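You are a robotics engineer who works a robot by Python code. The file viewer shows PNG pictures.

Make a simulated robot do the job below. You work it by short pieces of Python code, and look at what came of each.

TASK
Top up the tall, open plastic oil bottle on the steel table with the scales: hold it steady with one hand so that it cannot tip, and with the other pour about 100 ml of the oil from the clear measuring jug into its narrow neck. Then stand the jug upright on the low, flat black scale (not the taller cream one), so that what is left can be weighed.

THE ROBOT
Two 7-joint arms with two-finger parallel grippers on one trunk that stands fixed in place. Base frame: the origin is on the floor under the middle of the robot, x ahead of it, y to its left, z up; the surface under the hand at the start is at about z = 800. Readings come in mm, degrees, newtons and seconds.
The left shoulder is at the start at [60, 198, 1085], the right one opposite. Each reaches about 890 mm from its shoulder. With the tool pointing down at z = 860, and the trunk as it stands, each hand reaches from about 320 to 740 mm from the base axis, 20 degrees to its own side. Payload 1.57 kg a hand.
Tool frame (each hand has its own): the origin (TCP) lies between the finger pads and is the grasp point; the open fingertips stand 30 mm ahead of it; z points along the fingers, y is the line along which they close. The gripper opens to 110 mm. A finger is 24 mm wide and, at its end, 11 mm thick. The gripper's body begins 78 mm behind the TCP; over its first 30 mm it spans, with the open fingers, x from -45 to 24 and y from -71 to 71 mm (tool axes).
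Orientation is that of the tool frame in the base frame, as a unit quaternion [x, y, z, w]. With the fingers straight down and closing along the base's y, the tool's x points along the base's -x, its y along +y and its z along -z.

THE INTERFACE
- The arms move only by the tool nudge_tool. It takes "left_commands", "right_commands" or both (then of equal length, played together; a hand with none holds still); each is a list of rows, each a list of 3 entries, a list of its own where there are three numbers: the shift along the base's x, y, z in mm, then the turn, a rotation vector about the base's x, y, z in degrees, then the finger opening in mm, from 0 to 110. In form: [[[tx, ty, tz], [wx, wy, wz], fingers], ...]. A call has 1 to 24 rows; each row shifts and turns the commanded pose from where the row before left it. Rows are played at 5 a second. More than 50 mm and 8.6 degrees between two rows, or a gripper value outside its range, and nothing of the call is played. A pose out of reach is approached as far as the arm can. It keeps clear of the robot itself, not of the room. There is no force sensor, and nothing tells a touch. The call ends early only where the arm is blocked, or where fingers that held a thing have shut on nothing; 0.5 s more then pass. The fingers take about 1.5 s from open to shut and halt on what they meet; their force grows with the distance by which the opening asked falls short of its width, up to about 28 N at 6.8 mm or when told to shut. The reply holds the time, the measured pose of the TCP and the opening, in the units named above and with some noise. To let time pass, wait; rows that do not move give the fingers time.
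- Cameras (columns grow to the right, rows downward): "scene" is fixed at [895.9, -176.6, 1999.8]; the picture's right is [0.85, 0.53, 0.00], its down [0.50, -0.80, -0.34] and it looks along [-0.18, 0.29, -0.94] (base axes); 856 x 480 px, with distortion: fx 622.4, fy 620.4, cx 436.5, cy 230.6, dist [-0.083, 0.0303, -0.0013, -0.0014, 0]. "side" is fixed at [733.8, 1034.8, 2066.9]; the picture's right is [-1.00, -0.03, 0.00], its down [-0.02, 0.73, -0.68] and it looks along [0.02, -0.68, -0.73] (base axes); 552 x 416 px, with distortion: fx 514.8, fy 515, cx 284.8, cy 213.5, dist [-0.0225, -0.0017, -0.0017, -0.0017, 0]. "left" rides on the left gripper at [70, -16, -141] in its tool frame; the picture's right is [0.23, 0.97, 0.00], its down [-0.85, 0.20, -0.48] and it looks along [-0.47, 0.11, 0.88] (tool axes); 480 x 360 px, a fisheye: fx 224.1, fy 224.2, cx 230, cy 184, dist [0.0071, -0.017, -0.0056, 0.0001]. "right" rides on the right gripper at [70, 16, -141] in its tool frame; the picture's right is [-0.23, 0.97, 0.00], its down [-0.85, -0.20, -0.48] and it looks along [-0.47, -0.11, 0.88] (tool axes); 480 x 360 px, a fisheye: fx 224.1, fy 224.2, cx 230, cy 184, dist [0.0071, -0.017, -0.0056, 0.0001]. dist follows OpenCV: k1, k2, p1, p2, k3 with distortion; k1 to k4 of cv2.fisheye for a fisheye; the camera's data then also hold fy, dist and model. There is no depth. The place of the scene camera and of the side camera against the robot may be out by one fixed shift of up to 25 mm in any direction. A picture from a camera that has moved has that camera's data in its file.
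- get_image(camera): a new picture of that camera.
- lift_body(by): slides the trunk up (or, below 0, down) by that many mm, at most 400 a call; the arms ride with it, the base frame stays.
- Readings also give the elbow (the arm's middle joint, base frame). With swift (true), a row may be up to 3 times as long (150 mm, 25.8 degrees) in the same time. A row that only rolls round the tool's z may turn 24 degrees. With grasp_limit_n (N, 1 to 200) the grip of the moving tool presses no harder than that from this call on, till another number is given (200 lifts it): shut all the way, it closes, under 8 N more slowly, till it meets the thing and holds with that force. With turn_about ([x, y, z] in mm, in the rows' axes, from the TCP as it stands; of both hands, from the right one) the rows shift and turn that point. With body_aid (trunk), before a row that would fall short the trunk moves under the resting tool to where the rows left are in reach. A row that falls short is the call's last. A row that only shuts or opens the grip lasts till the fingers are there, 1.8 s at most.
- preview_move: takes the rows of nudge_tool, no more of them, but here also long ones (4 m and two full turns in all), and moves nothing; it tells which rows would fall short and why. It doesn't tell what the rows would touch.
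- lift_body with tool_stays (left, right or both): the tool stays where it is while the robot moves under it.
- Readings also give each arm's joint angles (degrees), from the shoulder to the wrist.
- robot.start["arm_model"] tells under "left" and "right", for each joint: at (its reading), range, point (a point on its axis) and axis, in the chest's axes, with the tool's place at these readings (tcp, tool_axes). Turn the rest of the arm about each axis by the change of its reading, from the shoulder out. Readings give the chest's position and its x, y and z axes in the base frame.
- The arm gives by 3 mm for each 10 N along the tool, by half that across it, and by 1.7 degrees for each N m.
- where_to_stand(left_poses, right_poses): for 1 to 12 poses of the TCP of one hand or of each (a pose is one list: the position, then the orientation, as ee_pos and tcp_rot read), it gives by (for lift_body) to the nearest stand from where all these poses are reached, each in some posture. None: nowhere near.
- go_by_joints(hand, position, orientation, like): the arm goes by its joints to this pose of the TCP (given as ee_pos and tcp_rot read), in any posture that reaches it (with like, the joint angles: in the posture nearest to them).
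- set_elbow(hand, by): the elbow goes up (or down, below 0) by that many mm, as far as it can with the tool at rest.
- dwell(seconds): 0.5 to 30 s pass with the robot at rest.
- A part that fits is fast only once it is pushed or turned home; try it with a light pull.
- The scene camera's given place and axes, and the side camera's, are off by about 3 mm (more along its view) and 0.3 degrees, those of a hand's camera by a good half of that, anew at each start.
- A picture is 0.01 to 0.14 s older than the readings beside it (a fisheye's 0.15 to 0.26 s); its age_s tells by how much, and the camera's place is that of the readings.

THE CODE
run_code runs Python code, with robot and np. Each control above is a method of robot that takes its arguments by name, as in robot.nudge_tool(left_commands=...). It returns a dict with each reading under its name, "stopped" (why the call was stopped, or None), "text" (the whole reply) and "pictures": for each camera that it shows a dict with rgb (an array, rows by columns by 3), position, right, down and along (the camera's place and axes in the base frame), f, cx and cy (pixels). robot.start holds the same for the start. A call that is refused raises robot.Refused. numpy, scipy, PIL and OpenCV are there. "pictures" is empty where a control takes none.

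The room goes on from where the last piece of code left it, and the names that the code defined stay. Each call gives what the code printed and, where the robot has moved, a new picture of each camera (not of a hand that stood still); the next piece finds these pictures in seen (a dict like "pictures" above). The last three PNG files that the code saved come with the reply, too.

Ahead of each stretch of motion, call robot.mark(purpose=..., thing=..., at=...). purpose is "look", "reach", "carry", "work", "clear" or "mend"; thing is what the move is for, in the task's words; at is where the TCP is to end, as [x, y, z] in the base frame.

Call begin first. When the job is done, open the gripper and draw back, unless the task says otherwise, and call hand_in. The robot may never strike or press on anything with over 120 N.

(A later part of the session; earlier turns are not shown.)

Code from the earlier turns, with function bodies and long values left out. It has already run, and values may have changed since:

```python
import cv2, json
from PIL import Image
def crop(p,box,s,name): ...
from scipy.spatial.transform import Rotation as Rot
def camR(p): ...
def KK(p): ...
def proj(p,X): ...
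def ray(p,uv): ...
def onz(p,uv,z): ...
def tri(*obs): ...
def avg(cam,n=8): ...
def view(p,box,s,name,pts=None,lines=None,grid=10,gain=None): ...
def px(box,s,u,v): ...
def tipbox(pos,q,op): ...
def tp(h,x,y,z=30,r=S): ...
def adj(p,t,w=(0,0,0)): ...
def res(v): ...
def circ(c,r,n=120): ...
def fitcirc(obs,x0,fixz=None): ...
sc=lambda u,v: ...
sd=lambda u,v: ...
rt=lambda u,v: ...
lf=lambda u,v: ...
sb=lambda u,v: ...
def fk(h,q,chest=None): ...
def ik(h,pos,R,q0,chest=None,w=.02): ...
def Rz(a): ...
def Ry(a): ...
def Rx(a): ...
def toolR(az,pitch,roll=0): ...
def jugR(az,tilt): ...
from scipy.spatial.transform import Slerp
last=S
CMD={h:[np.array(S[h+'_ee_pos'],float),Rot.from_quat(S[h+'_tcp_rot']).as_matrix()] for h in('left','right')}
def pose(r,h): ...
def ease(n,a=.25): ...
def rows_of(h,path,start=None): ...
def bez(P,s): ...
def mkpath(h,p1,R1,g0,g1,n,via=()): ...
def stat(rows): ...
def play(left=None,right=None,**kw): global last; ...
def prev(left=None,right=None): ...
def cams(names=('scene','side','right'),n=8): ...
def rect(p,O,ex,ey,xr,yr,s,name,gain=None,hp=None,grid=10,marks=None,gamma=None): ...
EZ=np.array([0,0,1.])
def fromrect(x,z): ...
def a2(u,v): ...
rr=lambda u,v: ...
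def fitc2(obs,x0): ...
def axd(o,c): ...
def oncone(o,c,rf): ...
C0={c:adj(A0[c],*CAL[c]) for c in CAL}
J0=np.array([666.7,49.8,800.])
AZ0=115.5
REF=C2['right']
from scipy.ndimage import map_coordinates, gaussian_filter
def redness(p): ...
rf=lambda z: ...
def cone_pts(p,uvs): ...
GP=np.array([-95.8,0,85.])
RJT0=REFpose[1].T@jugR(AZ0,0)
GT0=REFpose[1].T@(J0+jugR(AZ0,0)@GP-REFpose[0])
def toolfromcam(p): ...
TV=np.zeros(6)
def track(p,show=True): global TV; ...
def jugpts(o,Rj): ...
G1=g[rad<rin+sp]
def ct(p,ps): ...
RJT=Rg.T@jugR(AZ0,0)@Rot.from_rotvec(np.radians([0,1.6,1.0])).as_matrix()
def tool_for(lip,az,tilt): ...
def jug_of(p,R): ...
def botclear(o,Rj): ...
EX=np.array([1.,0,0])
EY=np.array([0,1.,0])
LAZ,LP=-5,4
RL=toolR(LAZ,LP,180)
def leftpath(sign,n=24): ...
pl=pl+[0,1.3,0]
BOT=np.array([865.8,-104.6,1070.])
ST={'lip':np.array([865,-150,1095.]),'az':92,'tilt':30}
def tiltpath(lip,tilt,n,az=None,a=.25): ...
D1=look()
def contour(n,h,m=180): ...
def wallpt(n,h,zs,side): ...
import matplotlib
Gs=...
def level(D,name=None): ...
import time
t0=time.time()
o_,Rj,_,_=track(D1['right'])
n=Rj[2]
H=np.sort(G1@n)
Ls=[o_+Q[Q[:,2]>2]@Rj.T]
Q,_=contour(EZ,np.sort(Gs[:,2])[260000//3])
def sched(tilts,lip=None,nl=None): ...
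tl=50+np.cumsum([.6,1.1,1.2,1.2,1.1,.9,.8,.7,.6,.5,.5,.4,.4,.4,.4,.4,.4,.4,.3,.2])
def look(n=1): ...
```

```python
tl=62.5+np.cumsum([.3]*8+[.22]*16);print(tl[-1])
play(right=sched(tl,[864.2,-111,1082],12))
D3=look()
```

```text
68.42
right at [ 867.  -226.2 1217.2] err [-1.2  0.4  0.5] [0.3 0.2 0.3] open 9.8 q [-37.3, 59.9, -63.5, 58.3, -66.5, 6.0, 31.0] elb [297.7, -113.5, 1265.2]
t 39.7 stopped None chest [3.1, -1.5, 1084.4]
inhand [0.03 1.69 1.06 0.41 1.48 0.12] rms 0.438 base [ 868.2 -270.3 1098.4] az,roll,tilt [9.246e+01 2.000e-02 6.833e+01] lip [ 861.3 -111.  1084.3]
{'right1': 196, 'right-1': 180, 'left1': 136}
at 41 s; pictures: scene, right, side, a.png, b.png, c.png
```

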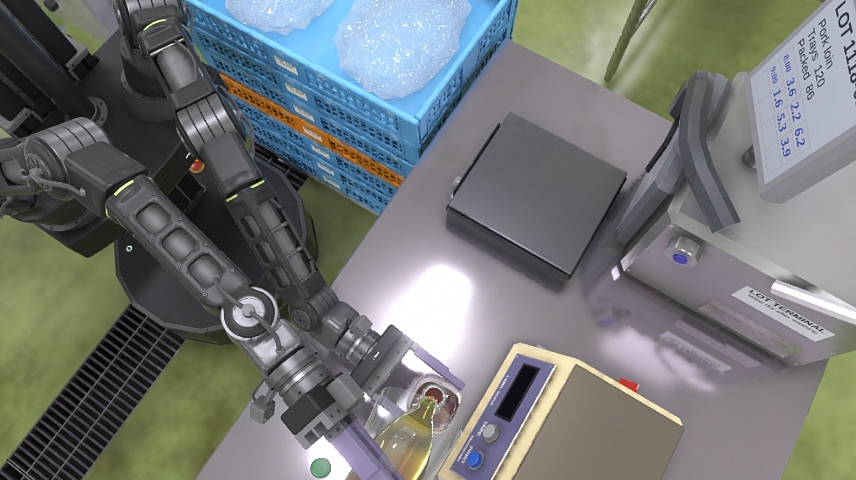

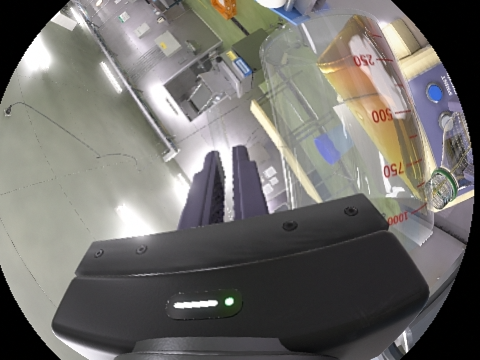

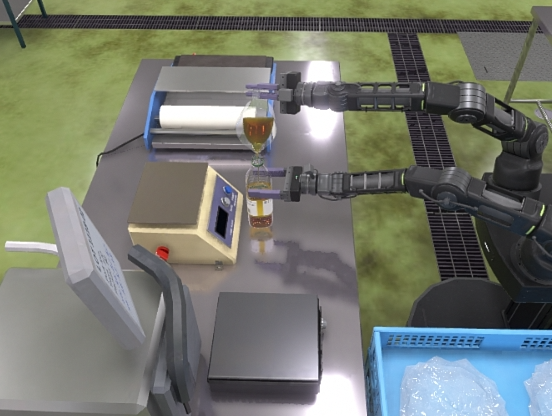

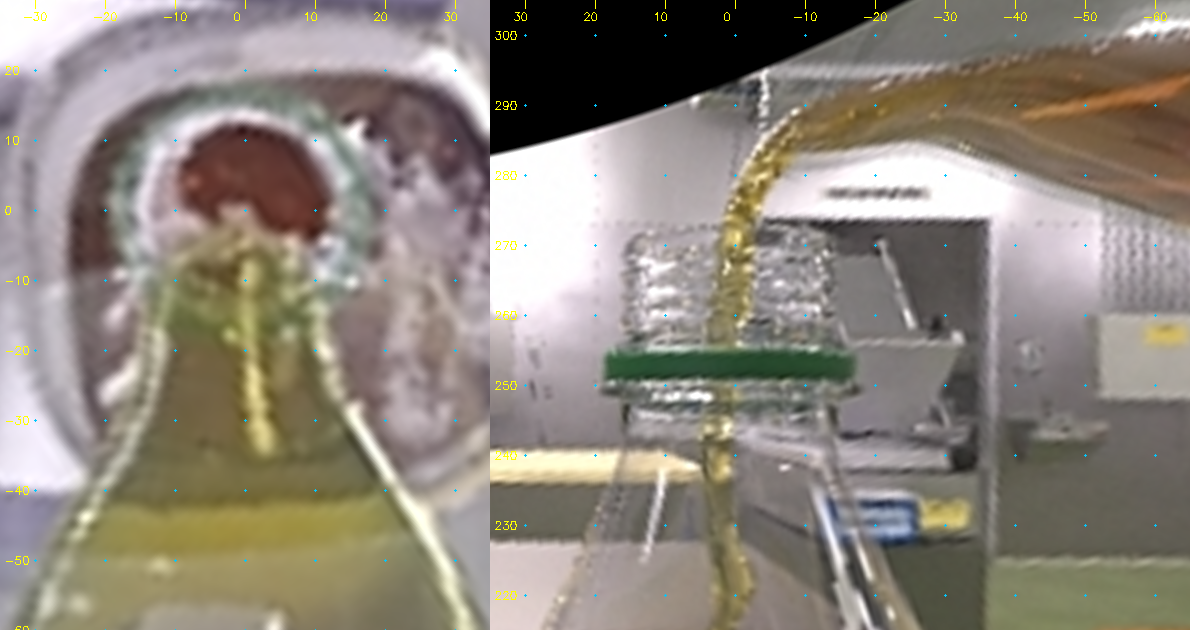

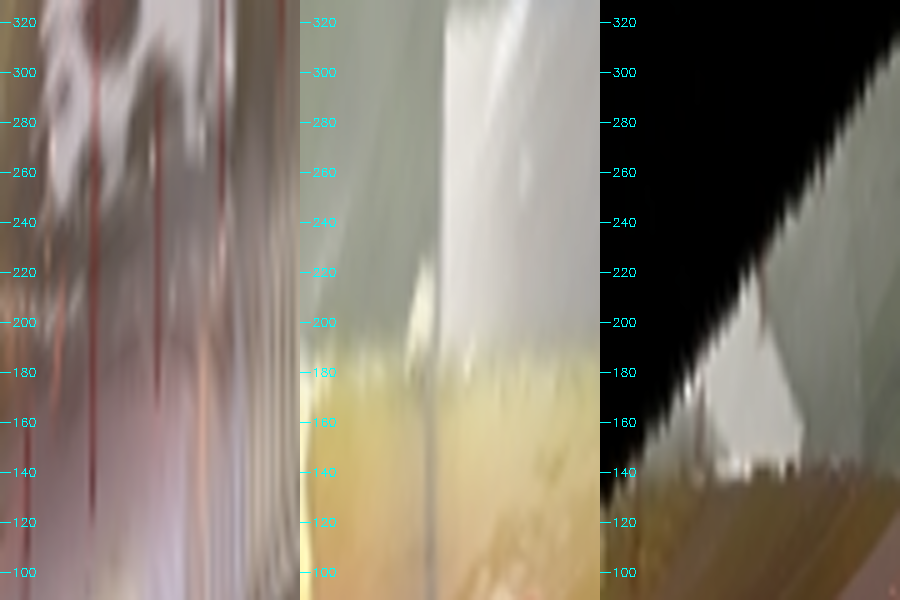

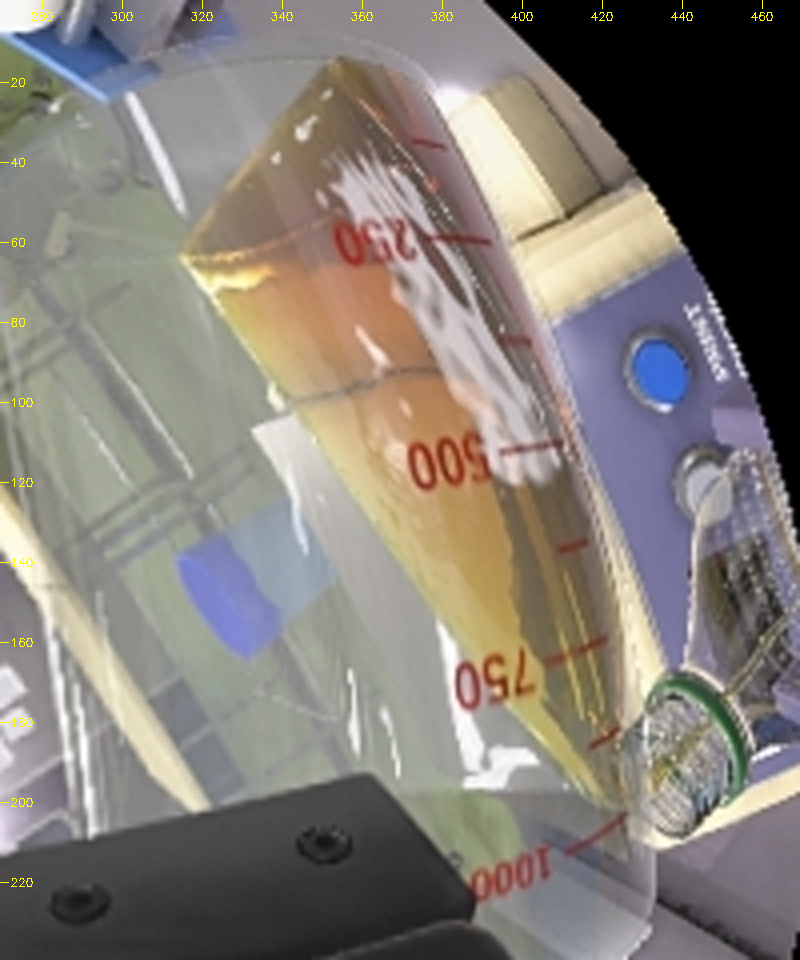

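```python
def quick():
    p=robot.get_image(camera='right')['pictures']['right'];tp_,tR=toolfromcam(p);v=TV
    Rj=tR@RJT0@Rot.from_rotvec(np.radians(v[:3])).as_matrix();o=tp_+tR@(GT0+RJT0@v[3:])-Rj@GP
    n=Rj[2];H=np.sort(Gs@n);Vg=np.arange(90,230,2);zs=np.linspace(12,85,60);im=p['rgb'].astype(float);s0=np.log((im[...,0]+5)/(im[...,2]+5))
    s=[]
    for V in Vg:
        uv=proj(p,o+wallpt(n,H[int(V*1000/3)],zs,-1)@Rj.T);s.append(map_coordinates(s0,[uv[:,1],uv[:,0]],order=1))
    d=-np.gradient(gaussian_filter(np.array(s),(2,1)),axis=0);return int(Vg[np.argmax(np.median(d,1))])
log=[quick()]
play(right=sched(ST['tilt']+np.cumsum([.25]*9)))
for i in range(14):
    V=quick();log.append(V)
    if V<=136:break
    time.sleep(.15)
tl=ST['tilt']+(50-ST['tilt'])*ease(11,.2)
play(right=sched(tl,[864.5,-110.5,1085]))
print(log)
D4=look(4)
```

```text
right at [ 867.1 -221.1 1222.4] err [-0.9  0.1  1.3] [ 0.6 -0.   0.4] open 9.9 q [-38.0, 60.8, -64.6, 57.9, -67.2, 6.4, 30.9] elb [298.1, -110.9, 1263.4]
t 46.0 stopped None chest [3.1, -1.5, 1084.4]
right at [ 869.1 -264.2 1177.4] err [-0.7 -1.5  1.1] [-0.3  0.1  0.2] open 9.9 q [-30.5, 55.7, -55.6, 60.1, -60.6, 1.4, 34.3] elb [303.6, -149.0, 1270.0]
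t 49.8 stopped None chest [3.1, -1.7, 1084.4]
[152, 140, 136]
inhand [0.02 1.64 1.08 0.4  1.5  0.17] rms 0.455 base [ 867.8 -269.9 1050.6] az,roll,tilt [92.28 -0.1  50.42] lip [ 861.5 -113.9 1086.2]
{'right1': 158, 'right-1': 132, 'left1': 118}
at 50 s; pictures: scene, right, side, a.png, b.png, c.png
```

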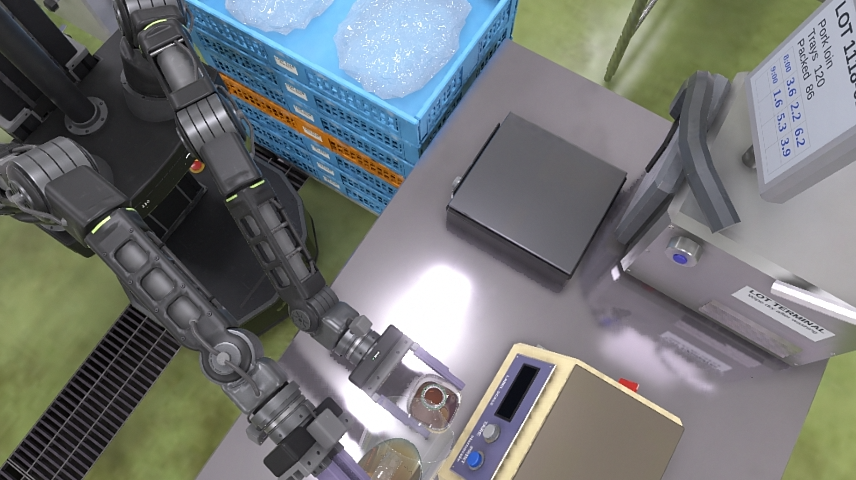

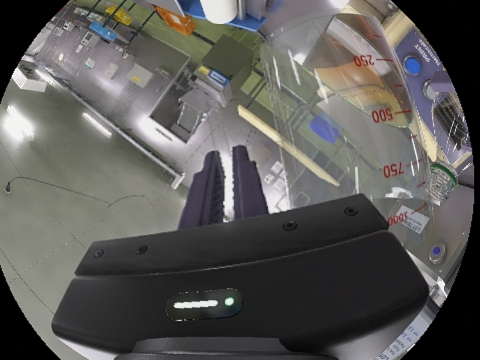

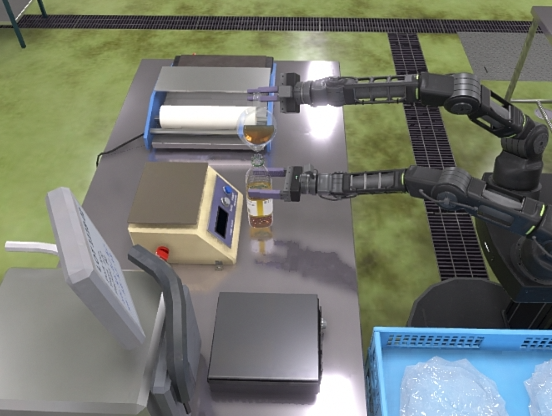

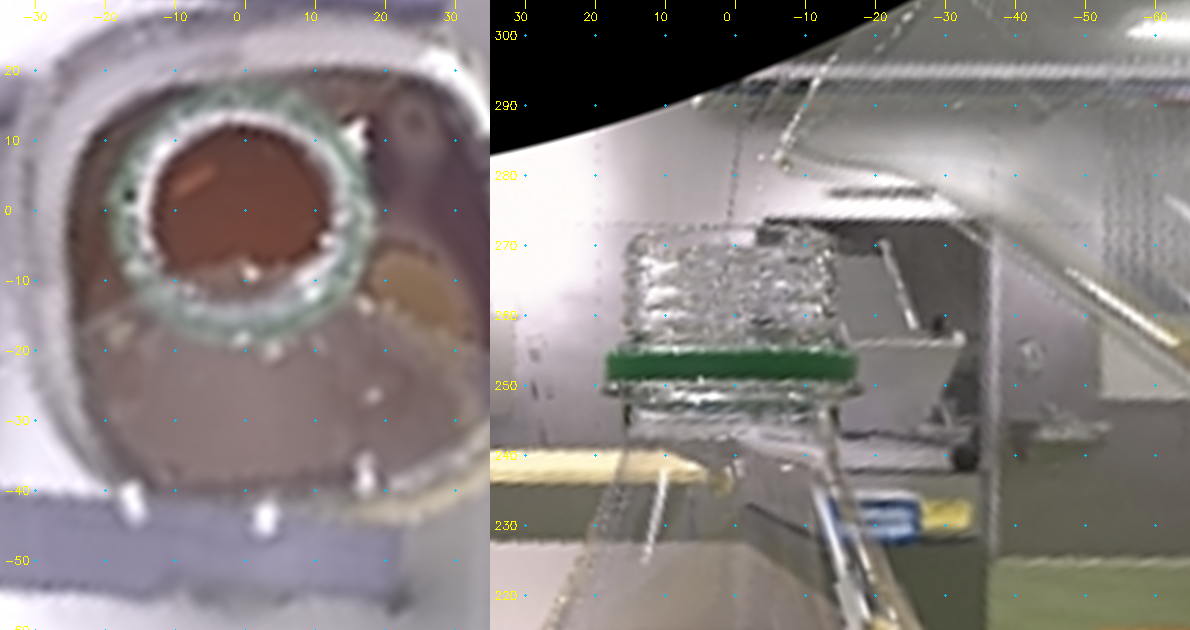

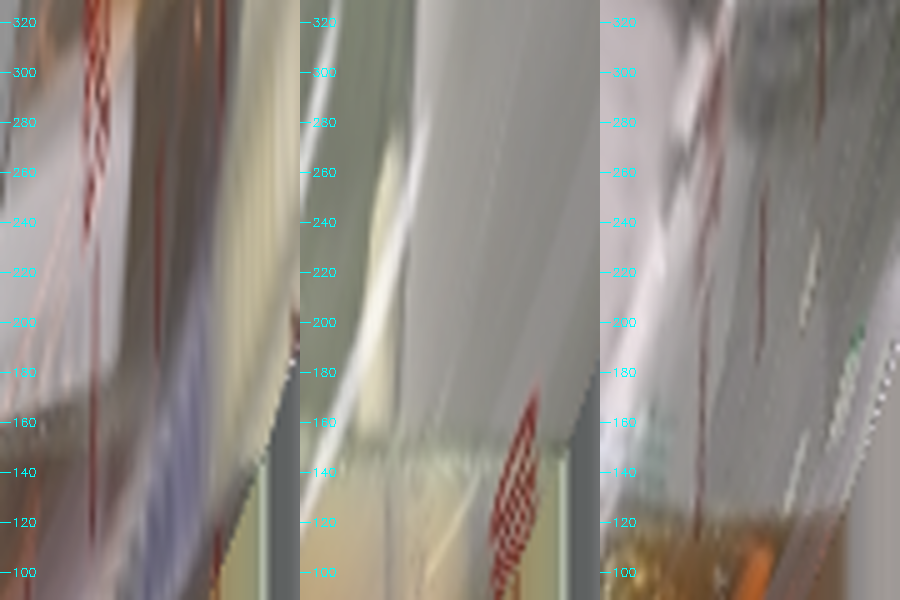

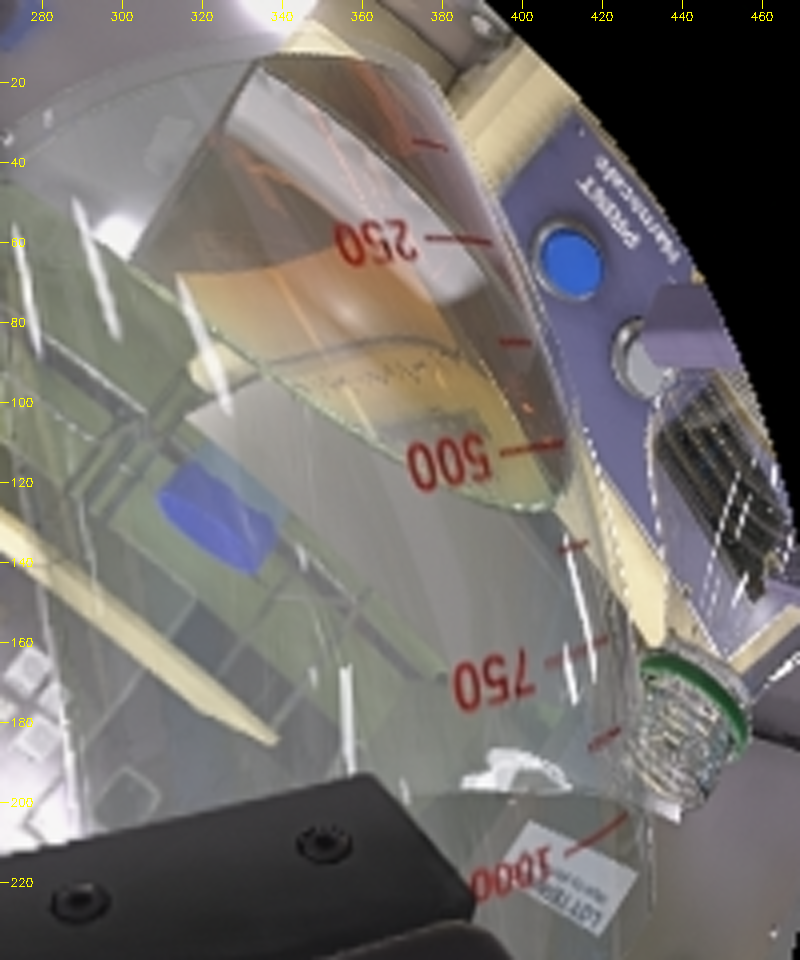

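```python
D5=cams(('right','left','scene','side'),10);print(level(D5))
for D,f in((C0,'t1.png'),(D1,'t2.png'),(D5,'t3.png')): rect(D['side'],[865.2,-143,800],EX,EZ,(50,-50),(20,160),4,f)
Image.fromarray(np.hstack([np.array(Image.open(f)) for f in('t1.png','t2.png','t3.png')])).save('a.png')
Rup=jugR(98,0)@RJT.T;pup=np.array([835,-265,1210.])
upath=mkpath('right',pup,Rup,0,0,13,via=[[868,-280,1200]])
print([botclear(*jug_of(p,R)) for p,R,g in upath])
prev(right=upath)
ppark=np.array([610,420,1090.]);Rpark=toolR(18,12,-150)
def leftback(n=18):
    out=[]
    for s in ease(n,.25):
        u=np.clip((s-.2)/.8,0,1);u=u*u*(3-2*u)
        out.append((bez([pl,pl-RL[:,2]*130,pl-RL[:,2]*200,pl-RL[:,2]*190+[0,10,20],ppark+[40,-120,0],ppark],s),toolR(LAZ+(18-LAZ)*u,LP+(12-LP)*u,-180+30*u),110))
    return out
lb=leftback();print([(RL.T@(p-pl)).round().tolist() for p,R,g in lb[:8]])
prev(left=lb)
```

```text
{'right1': 158, 'right-1': 132, 'left1': 118}
[np.float64(17.4), np.float64(24.1), np.float64(31.0), np.float64(37.1), np.float64(41.1), np.float64(42.6), np.float64(41.7), np.float64(38.2), np.float64(35.1), np.float64(40.4), np.float64(48.6), np.float64(54.3), np.float64(56.3)]
[(np.float64(6.313304918978649), np.float64(5.162742100860743))] every row is in reach
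[[0.0, -0.0, -5.0], [0.0, -0.0, -21.0], [0.0, -0.0, -45.0], [0.0, -1.0, -75.0], [2.0, -3.0, -108.0], [5.0, -10.0, -135.0], [9.0, -24.0, -157.0], [16.0, -46.0, -176.0]]
[(np.float64(76.28701298386247), np.float64(4.982812157808079))] every row is in reach
at 50 s; pictures: scene, side, t2.png, t3.png, a.png
```

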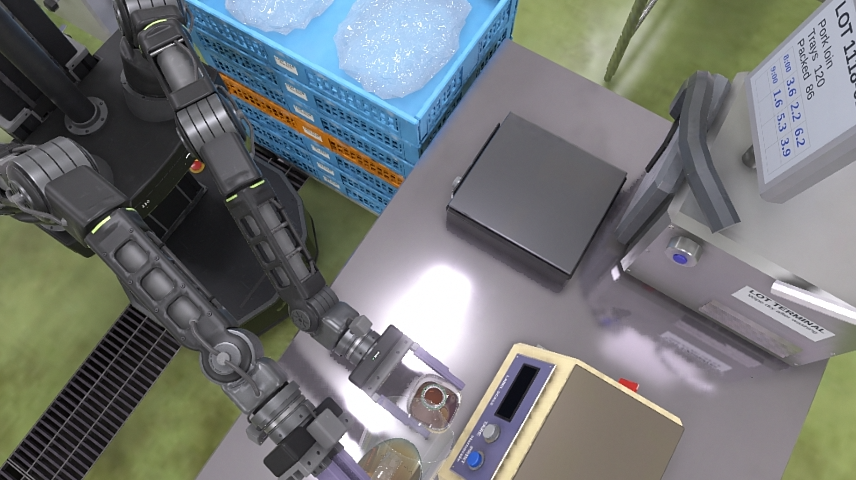

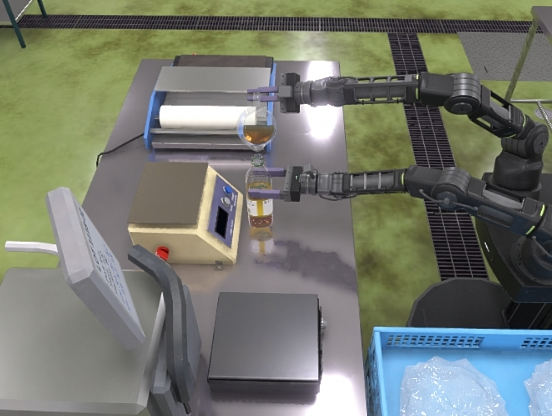

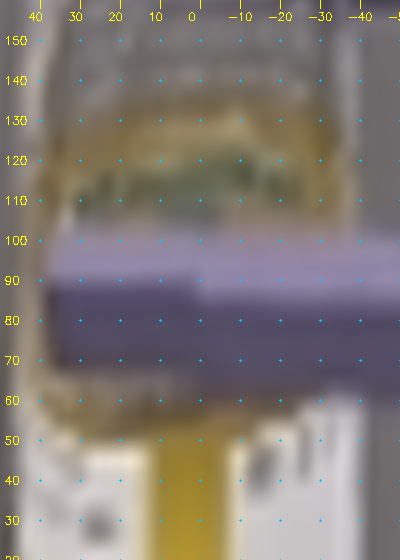

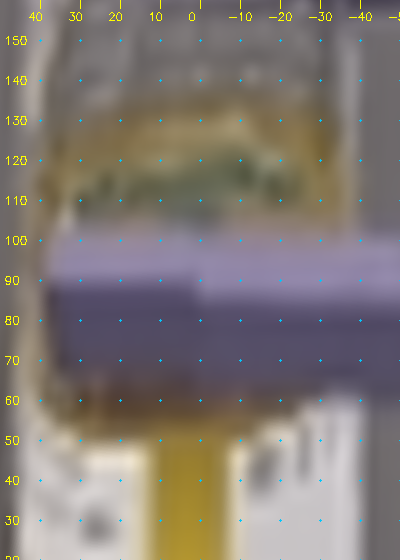

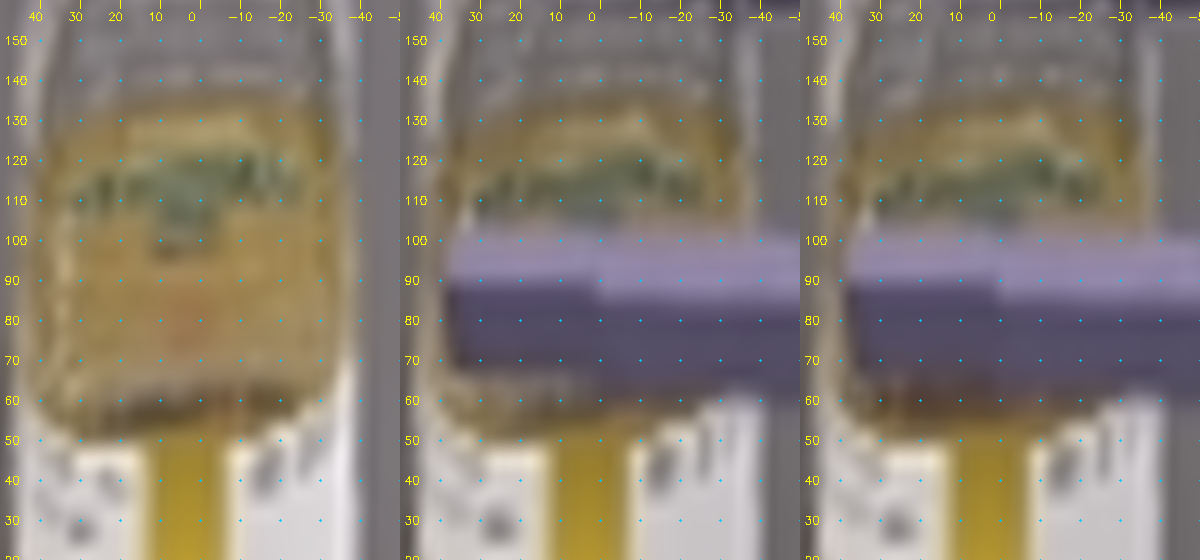

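```python
robot.mark(purpose='carry',thing='clear measuring jug',at=[806,228,959])
play(right=upath)
D6=cams(('right','scene','side'),10);o_,Rj,_,_=track(D6['right'])
n=Rj[2];H=np.sort(Gs@n);Q,_=contour(n,H[160000//3])
view(D6['right'],(255,0,430,120),6,'a.png',lines=[o_+Q@Rj.T],grid=20)
def ringstrip(p,o,Rj,V0):
    n=Rj[2];H=np.sort(Gs@n);Vg=np.arange(V0+50,V0-50,-1);I=[]
    for V in Vg:
        Q,t=contour(n,H[V*1000//3],360);uv=proj(p,o+Q@Rj.T);I.append(np.stack([map_coordinates(p['flt'][...,c],[uv[:,1],uv[:,0]],order=1) for c in range(3)],-1))
    st=cv2.resize(np.clip((np.array(I)-40)*1.6,0,255).astype(np.uint8),(1080,400),interpolation=cv2.INTER_CUBIC)
    for V in range(V0-40,V0+50,10):
        y=(V0+50-V)*4+2
        for x in(0,540):cv2.line(st,(x,y),(x+10,y),(0,255,255),1);cv2.putText(st,str(V),(x+12,y+4),0,.4,(0,255,255),1)
    return st
Image.fromarray(np.vstack([ringstrip(REF,J0,jugR(AZ0,0),250),ringstrip(D6['right'],o_,Rj,150)])).save('b.png')
```

```text
right at [ 835.8 -264.4 1211.4] err [0.8 0.6 1.4] [-0.4 -0.1 -0. ] open 9.9 q [13.7, 36.7, 21.4, 60.7, -29.2, 16.6, -2.5] elb [267.6, -312.5, 1287.6]
t 53.2 stopped None chest [3.0, -2.1, 1084.4]
inhand [-0.01  1.76  1.09  0.39  1.54  0.19] rms 0.348 base [ 820.2 -171.5 1123.9] az,roll,tilt [98.01 -0.18  0.62] lip [ 809.5  -98.7 1266.1]
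at 53 s; pictures: scene, right, side, a.png, b.png
```

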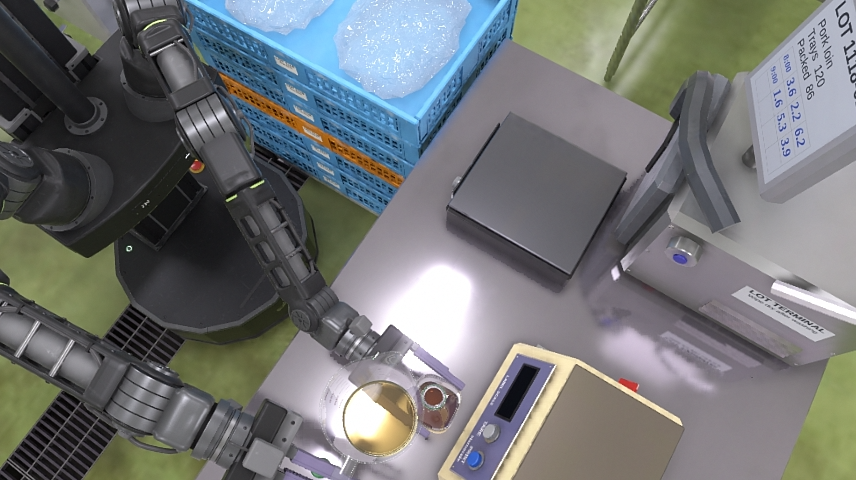

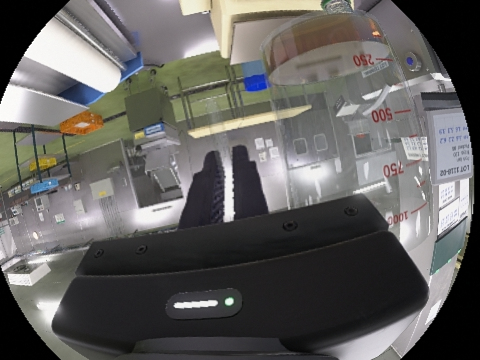

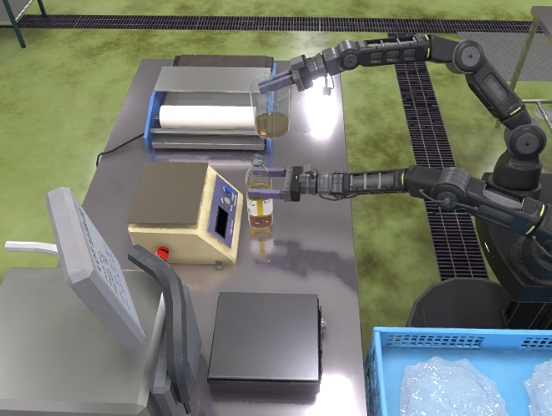

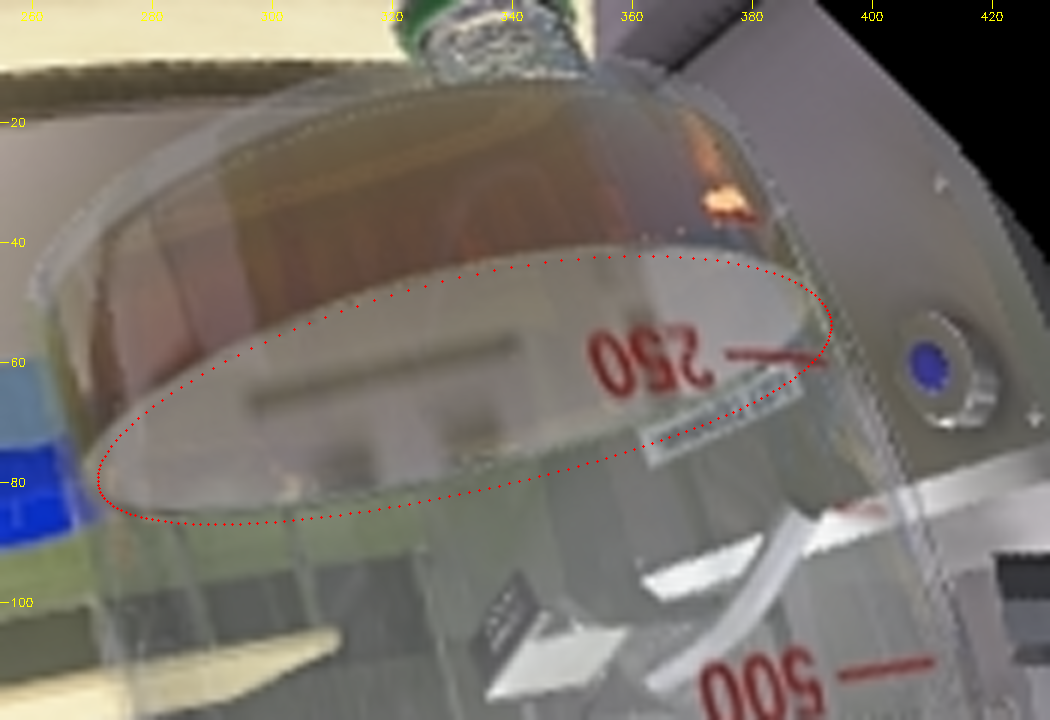

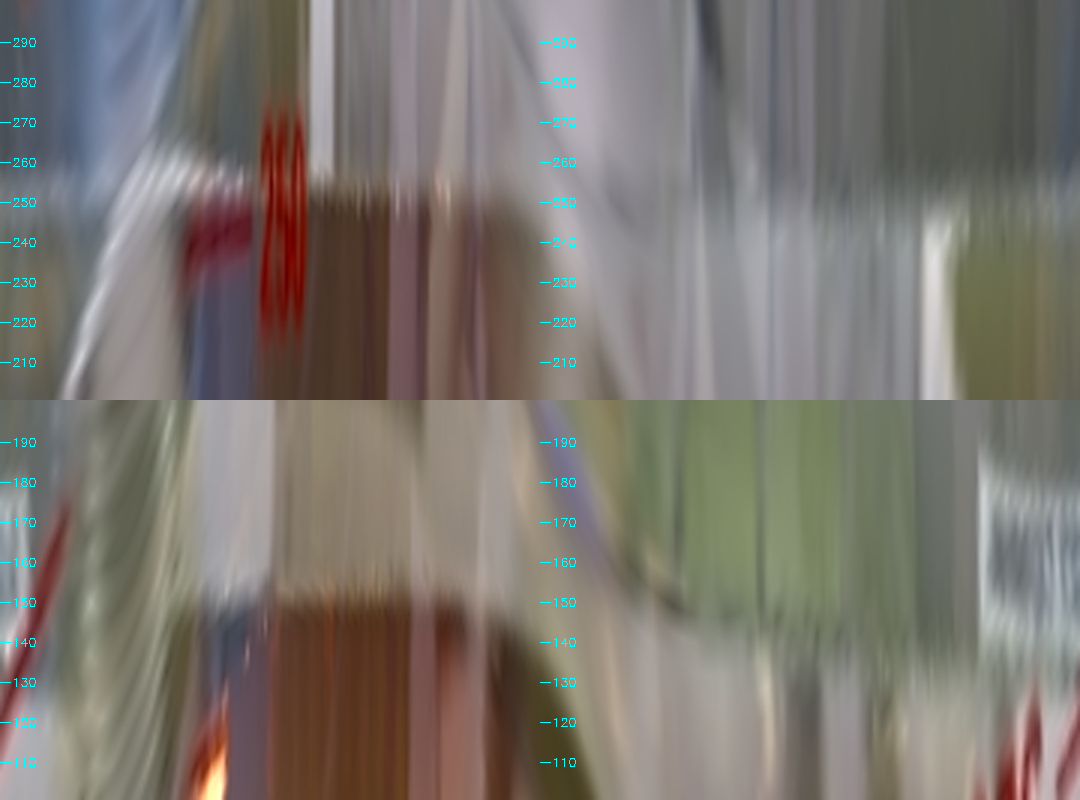

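```python
def arc(Pts,n,a=.25):
    ss=np.linspace(0,1,400);Q=np.array([bez(Pts,s) for s in ss]);L=np.r_[0,np.cumsum(np.linalg.norm(np.diff(Q,axis=0),axis=1))]
    return [(bez(Pts,np.interp(e*L[-1],L,ss)),e) for e in ease(n,a)]
lb=[]
for p,s in arc([pl,pl-RL[:,2]*130,pl-RL[:,2]*180,pl-RL[:,2]*170+[0,10,20],ppark+[40,-120,0],ppark],21,.3):
    u=np.clip((s-.17)/.83,0,1);u=u*u*(3-2*u);lb.append((p,toolR(LAZ+(18-LAZ)*u,LP+(12-LP)*u,-180+30*u),108))
print(stat(rows_of('left',lb)))
robot.mark(purpose='clear',thing='oil bottle',at=ppark.tolist())
play(left=[(pl,RL,108)])
assert last['left_opening']>100
play(left=lb)
D7=cams(('scene','side'),12)
for D,f in((C0,'t1.png'),(D7,'t2.png')): rect(D['side'],[865.2,-143,800],EX,EZ,(50,-50),(20,160),4,f)
Image.fromarray(np.hstack([np.array(Image.open(f)) for f in('t1.png','t2.png')])).save('a.png')
for c in ([770,315],[780,322],[790,330]):
    print(c,[(az,int(np.linalg.norm(np.array([*c,874.5])+jugR(az,0)@GP-(jugR(az,0)@RJT.T)[:,2]*243-[61,-199,1085]))) for az in (95,100,105,110,115)])
```

```text
(np.float64(45.26212471813492), np.float64(4.426694703726473))
left at [ 859.  -101.8  970.2] err [-0.2  1.9  1.8] [ 0.2  0.4 -0.2] open 108.1 q [-29.2, 86.8, -17.9, 41.0, 44.2, -31.6, 142.1] elb [337.5, 58.6, 1116.4]
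t 54.9 stopped None chest [2.7, -2.1, 1084.4]
left at [ 608.7  420.5 1091.5] err [-1.3  0.5  1.5] [-0.1  0.2 -0.1] open 108.1 q [-17.6, 8.1, -40.0, 125.6, -2.9, -36.7, 138.5] elb [134.9, 301.8, 1369.2]
t 60.1 stopped None chest [2.1, -0.6, 1084.2]
[770, 315] [(95, 633), (100, 630), (105, 630), (110, 632), (115, 636)]
[780, 322] [(95, 646), (100, 642), (105, 642), (110, 644), (115, 649)]
[790, 330] [(95, 658), (100, 655), (105, 655), (110, 657), (115, 661)]
at 60 s; pictures: scene, left, side, t1.png, t2.png, a.png
```

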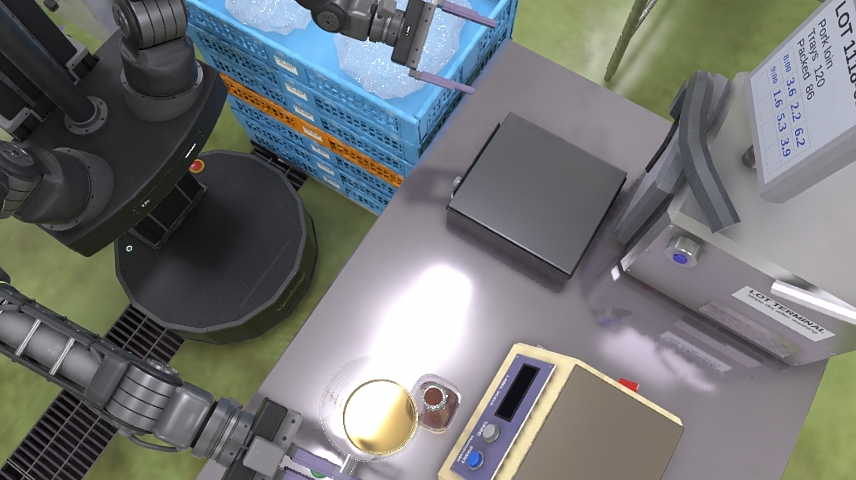

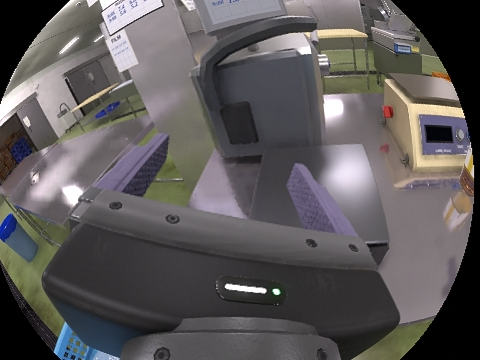

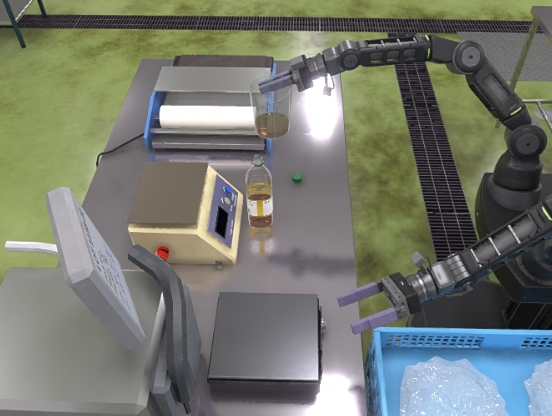

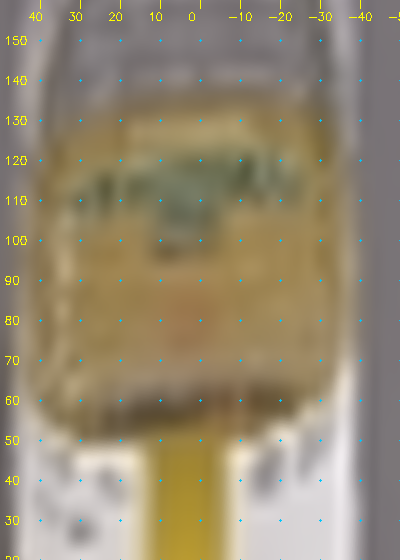

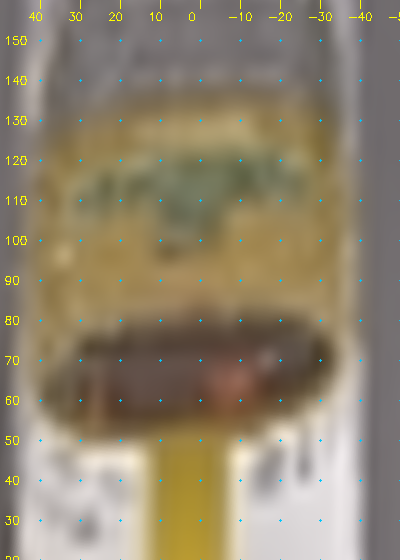

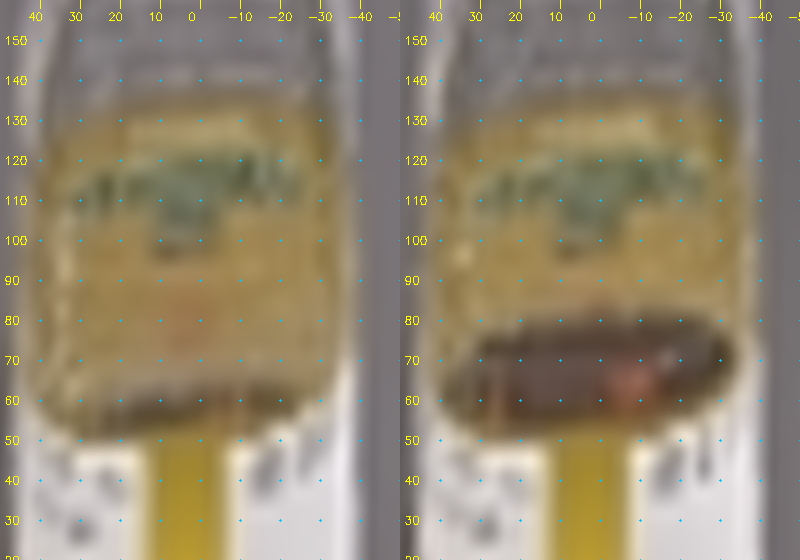

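```python
JF=np.array([772,316,874.5]);AZF=103
Rf=jugR(AZF,-.3)@RJT.T;pf=JF+jugR(AZF,0)@GP
p0=CMD['right'][0];sl=Slerp([0,1],Rot.from_matrix([CMD['right'][1],Rf]))
cp=[(p,sl(min(s,1)).as_matrix(),0) for p,s in arc([p0,[770,-60,1215],pf+[-10,-10,170],pf+[0,0,14]],22,.28)]
cl=[botclear(*jug_of(p,R)) for p,R,g in cp];print(min(cl))
r=prev(right=cp+[(pf,Rf,0)])
if min(cl)>35 and r['text'].startswith('every row'):
    robot.mark(purpose='carry',thing='clear measuring jug',at=pf.tolist())
    play(right=cp)
    D8=cams(('right','left','scene','side'),8);o_,Rj,_,_=track(D8['right'])
    edge=np.array([[685.5,235.3,874.5],[954.5,235,874.5],[954.5,482.5,874.5],[686,482,874.5]])
    EL=[np.linspace(edge[i],edge[(i+1)%4],20) for i in range(4)]
    view(D8['right'],(120,0,480,200),3,'a.png',lines=EL,grid=20)
    view(D8['side'],(200,250,350,400),6,'b.png',lines=EL+jugpts(o_,Rj))
```

```text
52.4
[(np.float64(37.19662917523576), np.float64(0.31658490172464004))] every row is in reach
right at [794.4 222.5 977.3] err [ 0.8 -0.2  3.8] [ 0.2 -0.   0.2] open 9.9 q [-51.8, 93.1, -58.2, 40.0, -17.7, 9.8, 69.3] elb [274.4, 24.8, 1128.7]
t 65.7 stopped None chest [2.8, 2.3, 1083.5]
inhand [0.13 1.86 1.29 0.2  1.28 0.13] rms 0.444 base [770.3 315.  890.8] az,roll,tilt [ 1.0329e+02 -1.4000e-01  1.0000e-02] lip [ 753.4  385.  1033.8]
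at 66 s; pictures: scene, right, side, a.png, b.png
```

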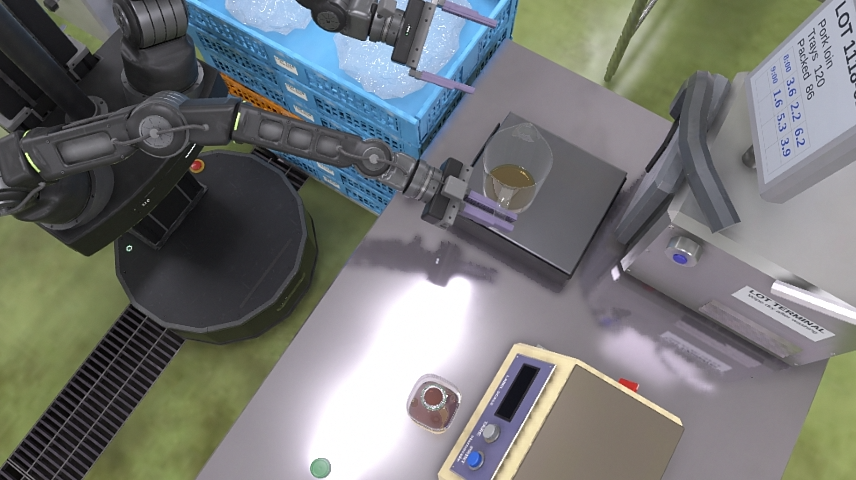

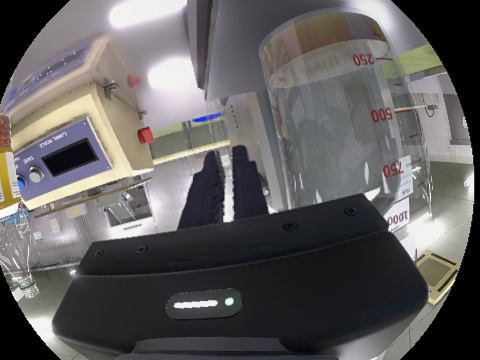

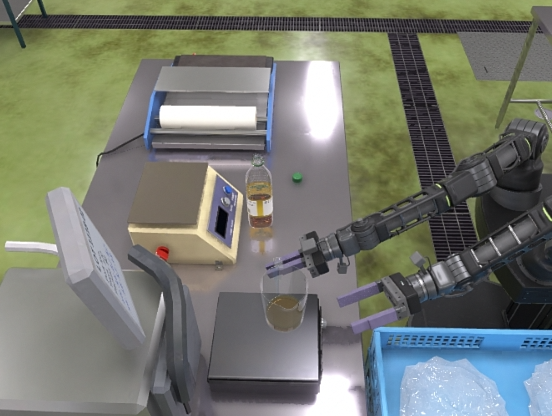

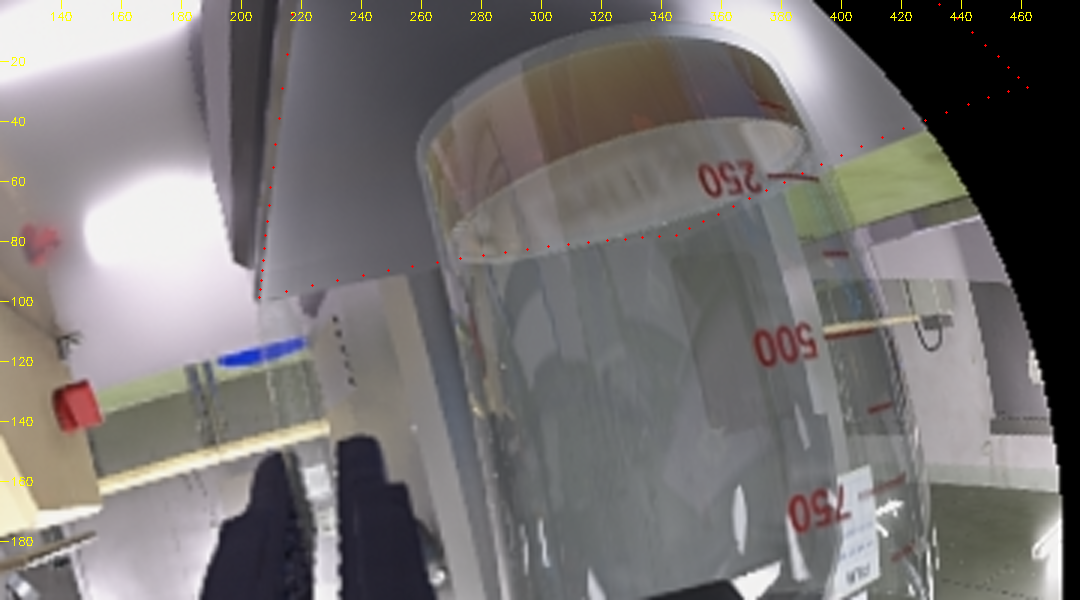

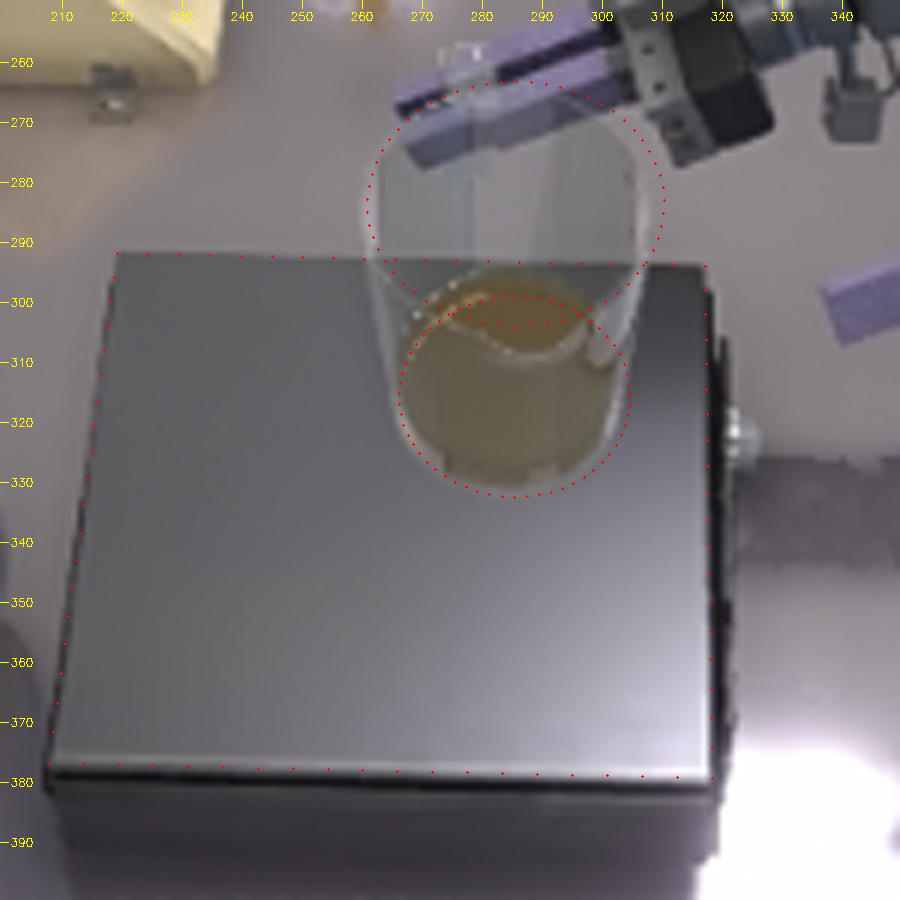

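```python
pf2=pf+[1,3,-2.5]
robot.mark(purpose='carry',thing='clear measuring jug',at=pf2.tolist())
play(right=mkpath('right',pf2,Rf,0,0,5))
D9=cams(('right','left'),6);o_,Rj,_,_=track(D9['right'])
view(D9['right'],(120,0,480,200),3,'a.png',lines=EL,grid=20)
```

```text
right at [793.3 226.7 963.4] err [-1.3  1.   6.4] [ 0.7 -0.1  0.2] open 9.9 q [-50.8, 95.7, -59.9, 37.4, -17.0, 10.1, 71.4] elb [275.9, 20.9, 1111.6]
t 66.9 stopped None chest [1.8, 1.5, 1085.2]
inhand [0.14 1.79 1.39 0.22 1.28 0.1 ] rms 0.434 base [771.5 318.5 876.9] az,roll,tilt [103.31  -0.31  -0.63] lip [ 754.5  386.8 1020.7]
at 67 s; pictures: scene, right, side, a.png
```

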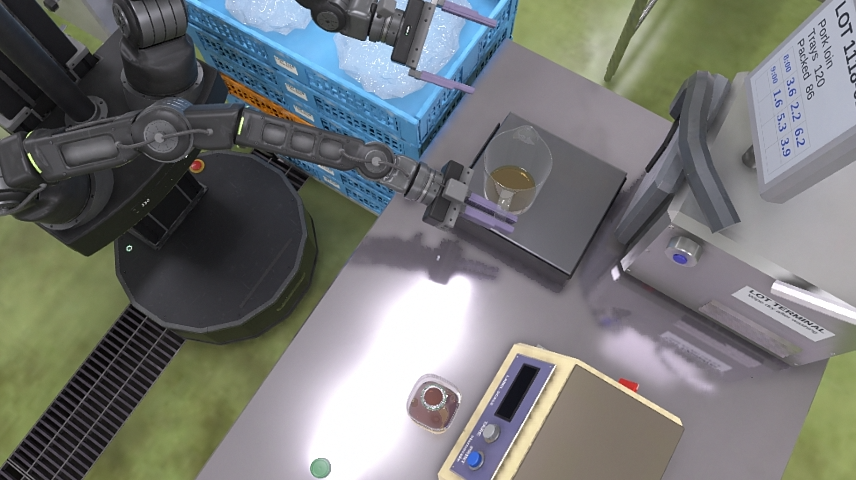

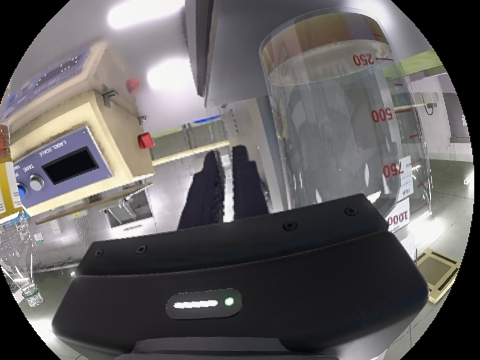

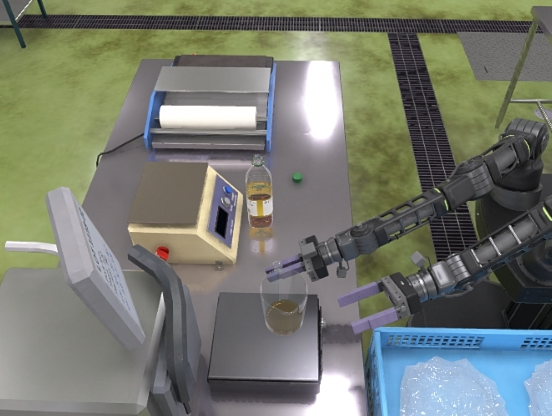

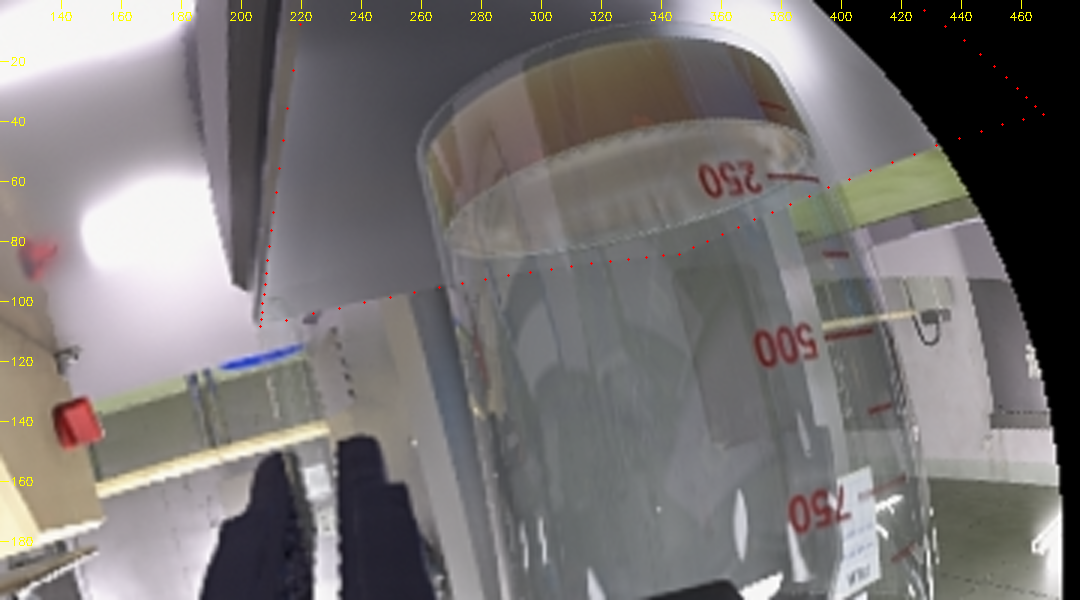

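```python
pend=pf2-Rf[:,2]*165+[0,-15,25]
robot.mark(purpose='clear',thing='clear measuring jug',at=pend.tolist())
play(right=[(pf2,Rf,28)])
D10=cams(('right','scene'),6);o_,Rj,_,_=track(D10['right'])
_=rect(D10['right'],o_,Rj[:,0],EZ,(95,-125),(-25,165),5,'a.png')
```

```text
right at [794.3 227.1 958.8] err [-0.3  1.4  1.8] [-0.  0. -0.] open 27.7 q [-50.2, 96.0, -59.4, 36.3, -17.3, 11.0, 70.6] elb [278.1, 20.1, 1110.7]
t 67.8 stopped None chest [2.1, 1.9, 1085.0]
inhand [0.14 1.79 1.39 0.22 1.28 0.1 ] rms 2.391 base [771.3 319.5 873.2] az,roll,tilt [1.033e+02 2.000e-02 5.000e-02] lip [ 754.8  389.7 1016.2]
at 68 s; pictures: scene, right, side, a.png
```

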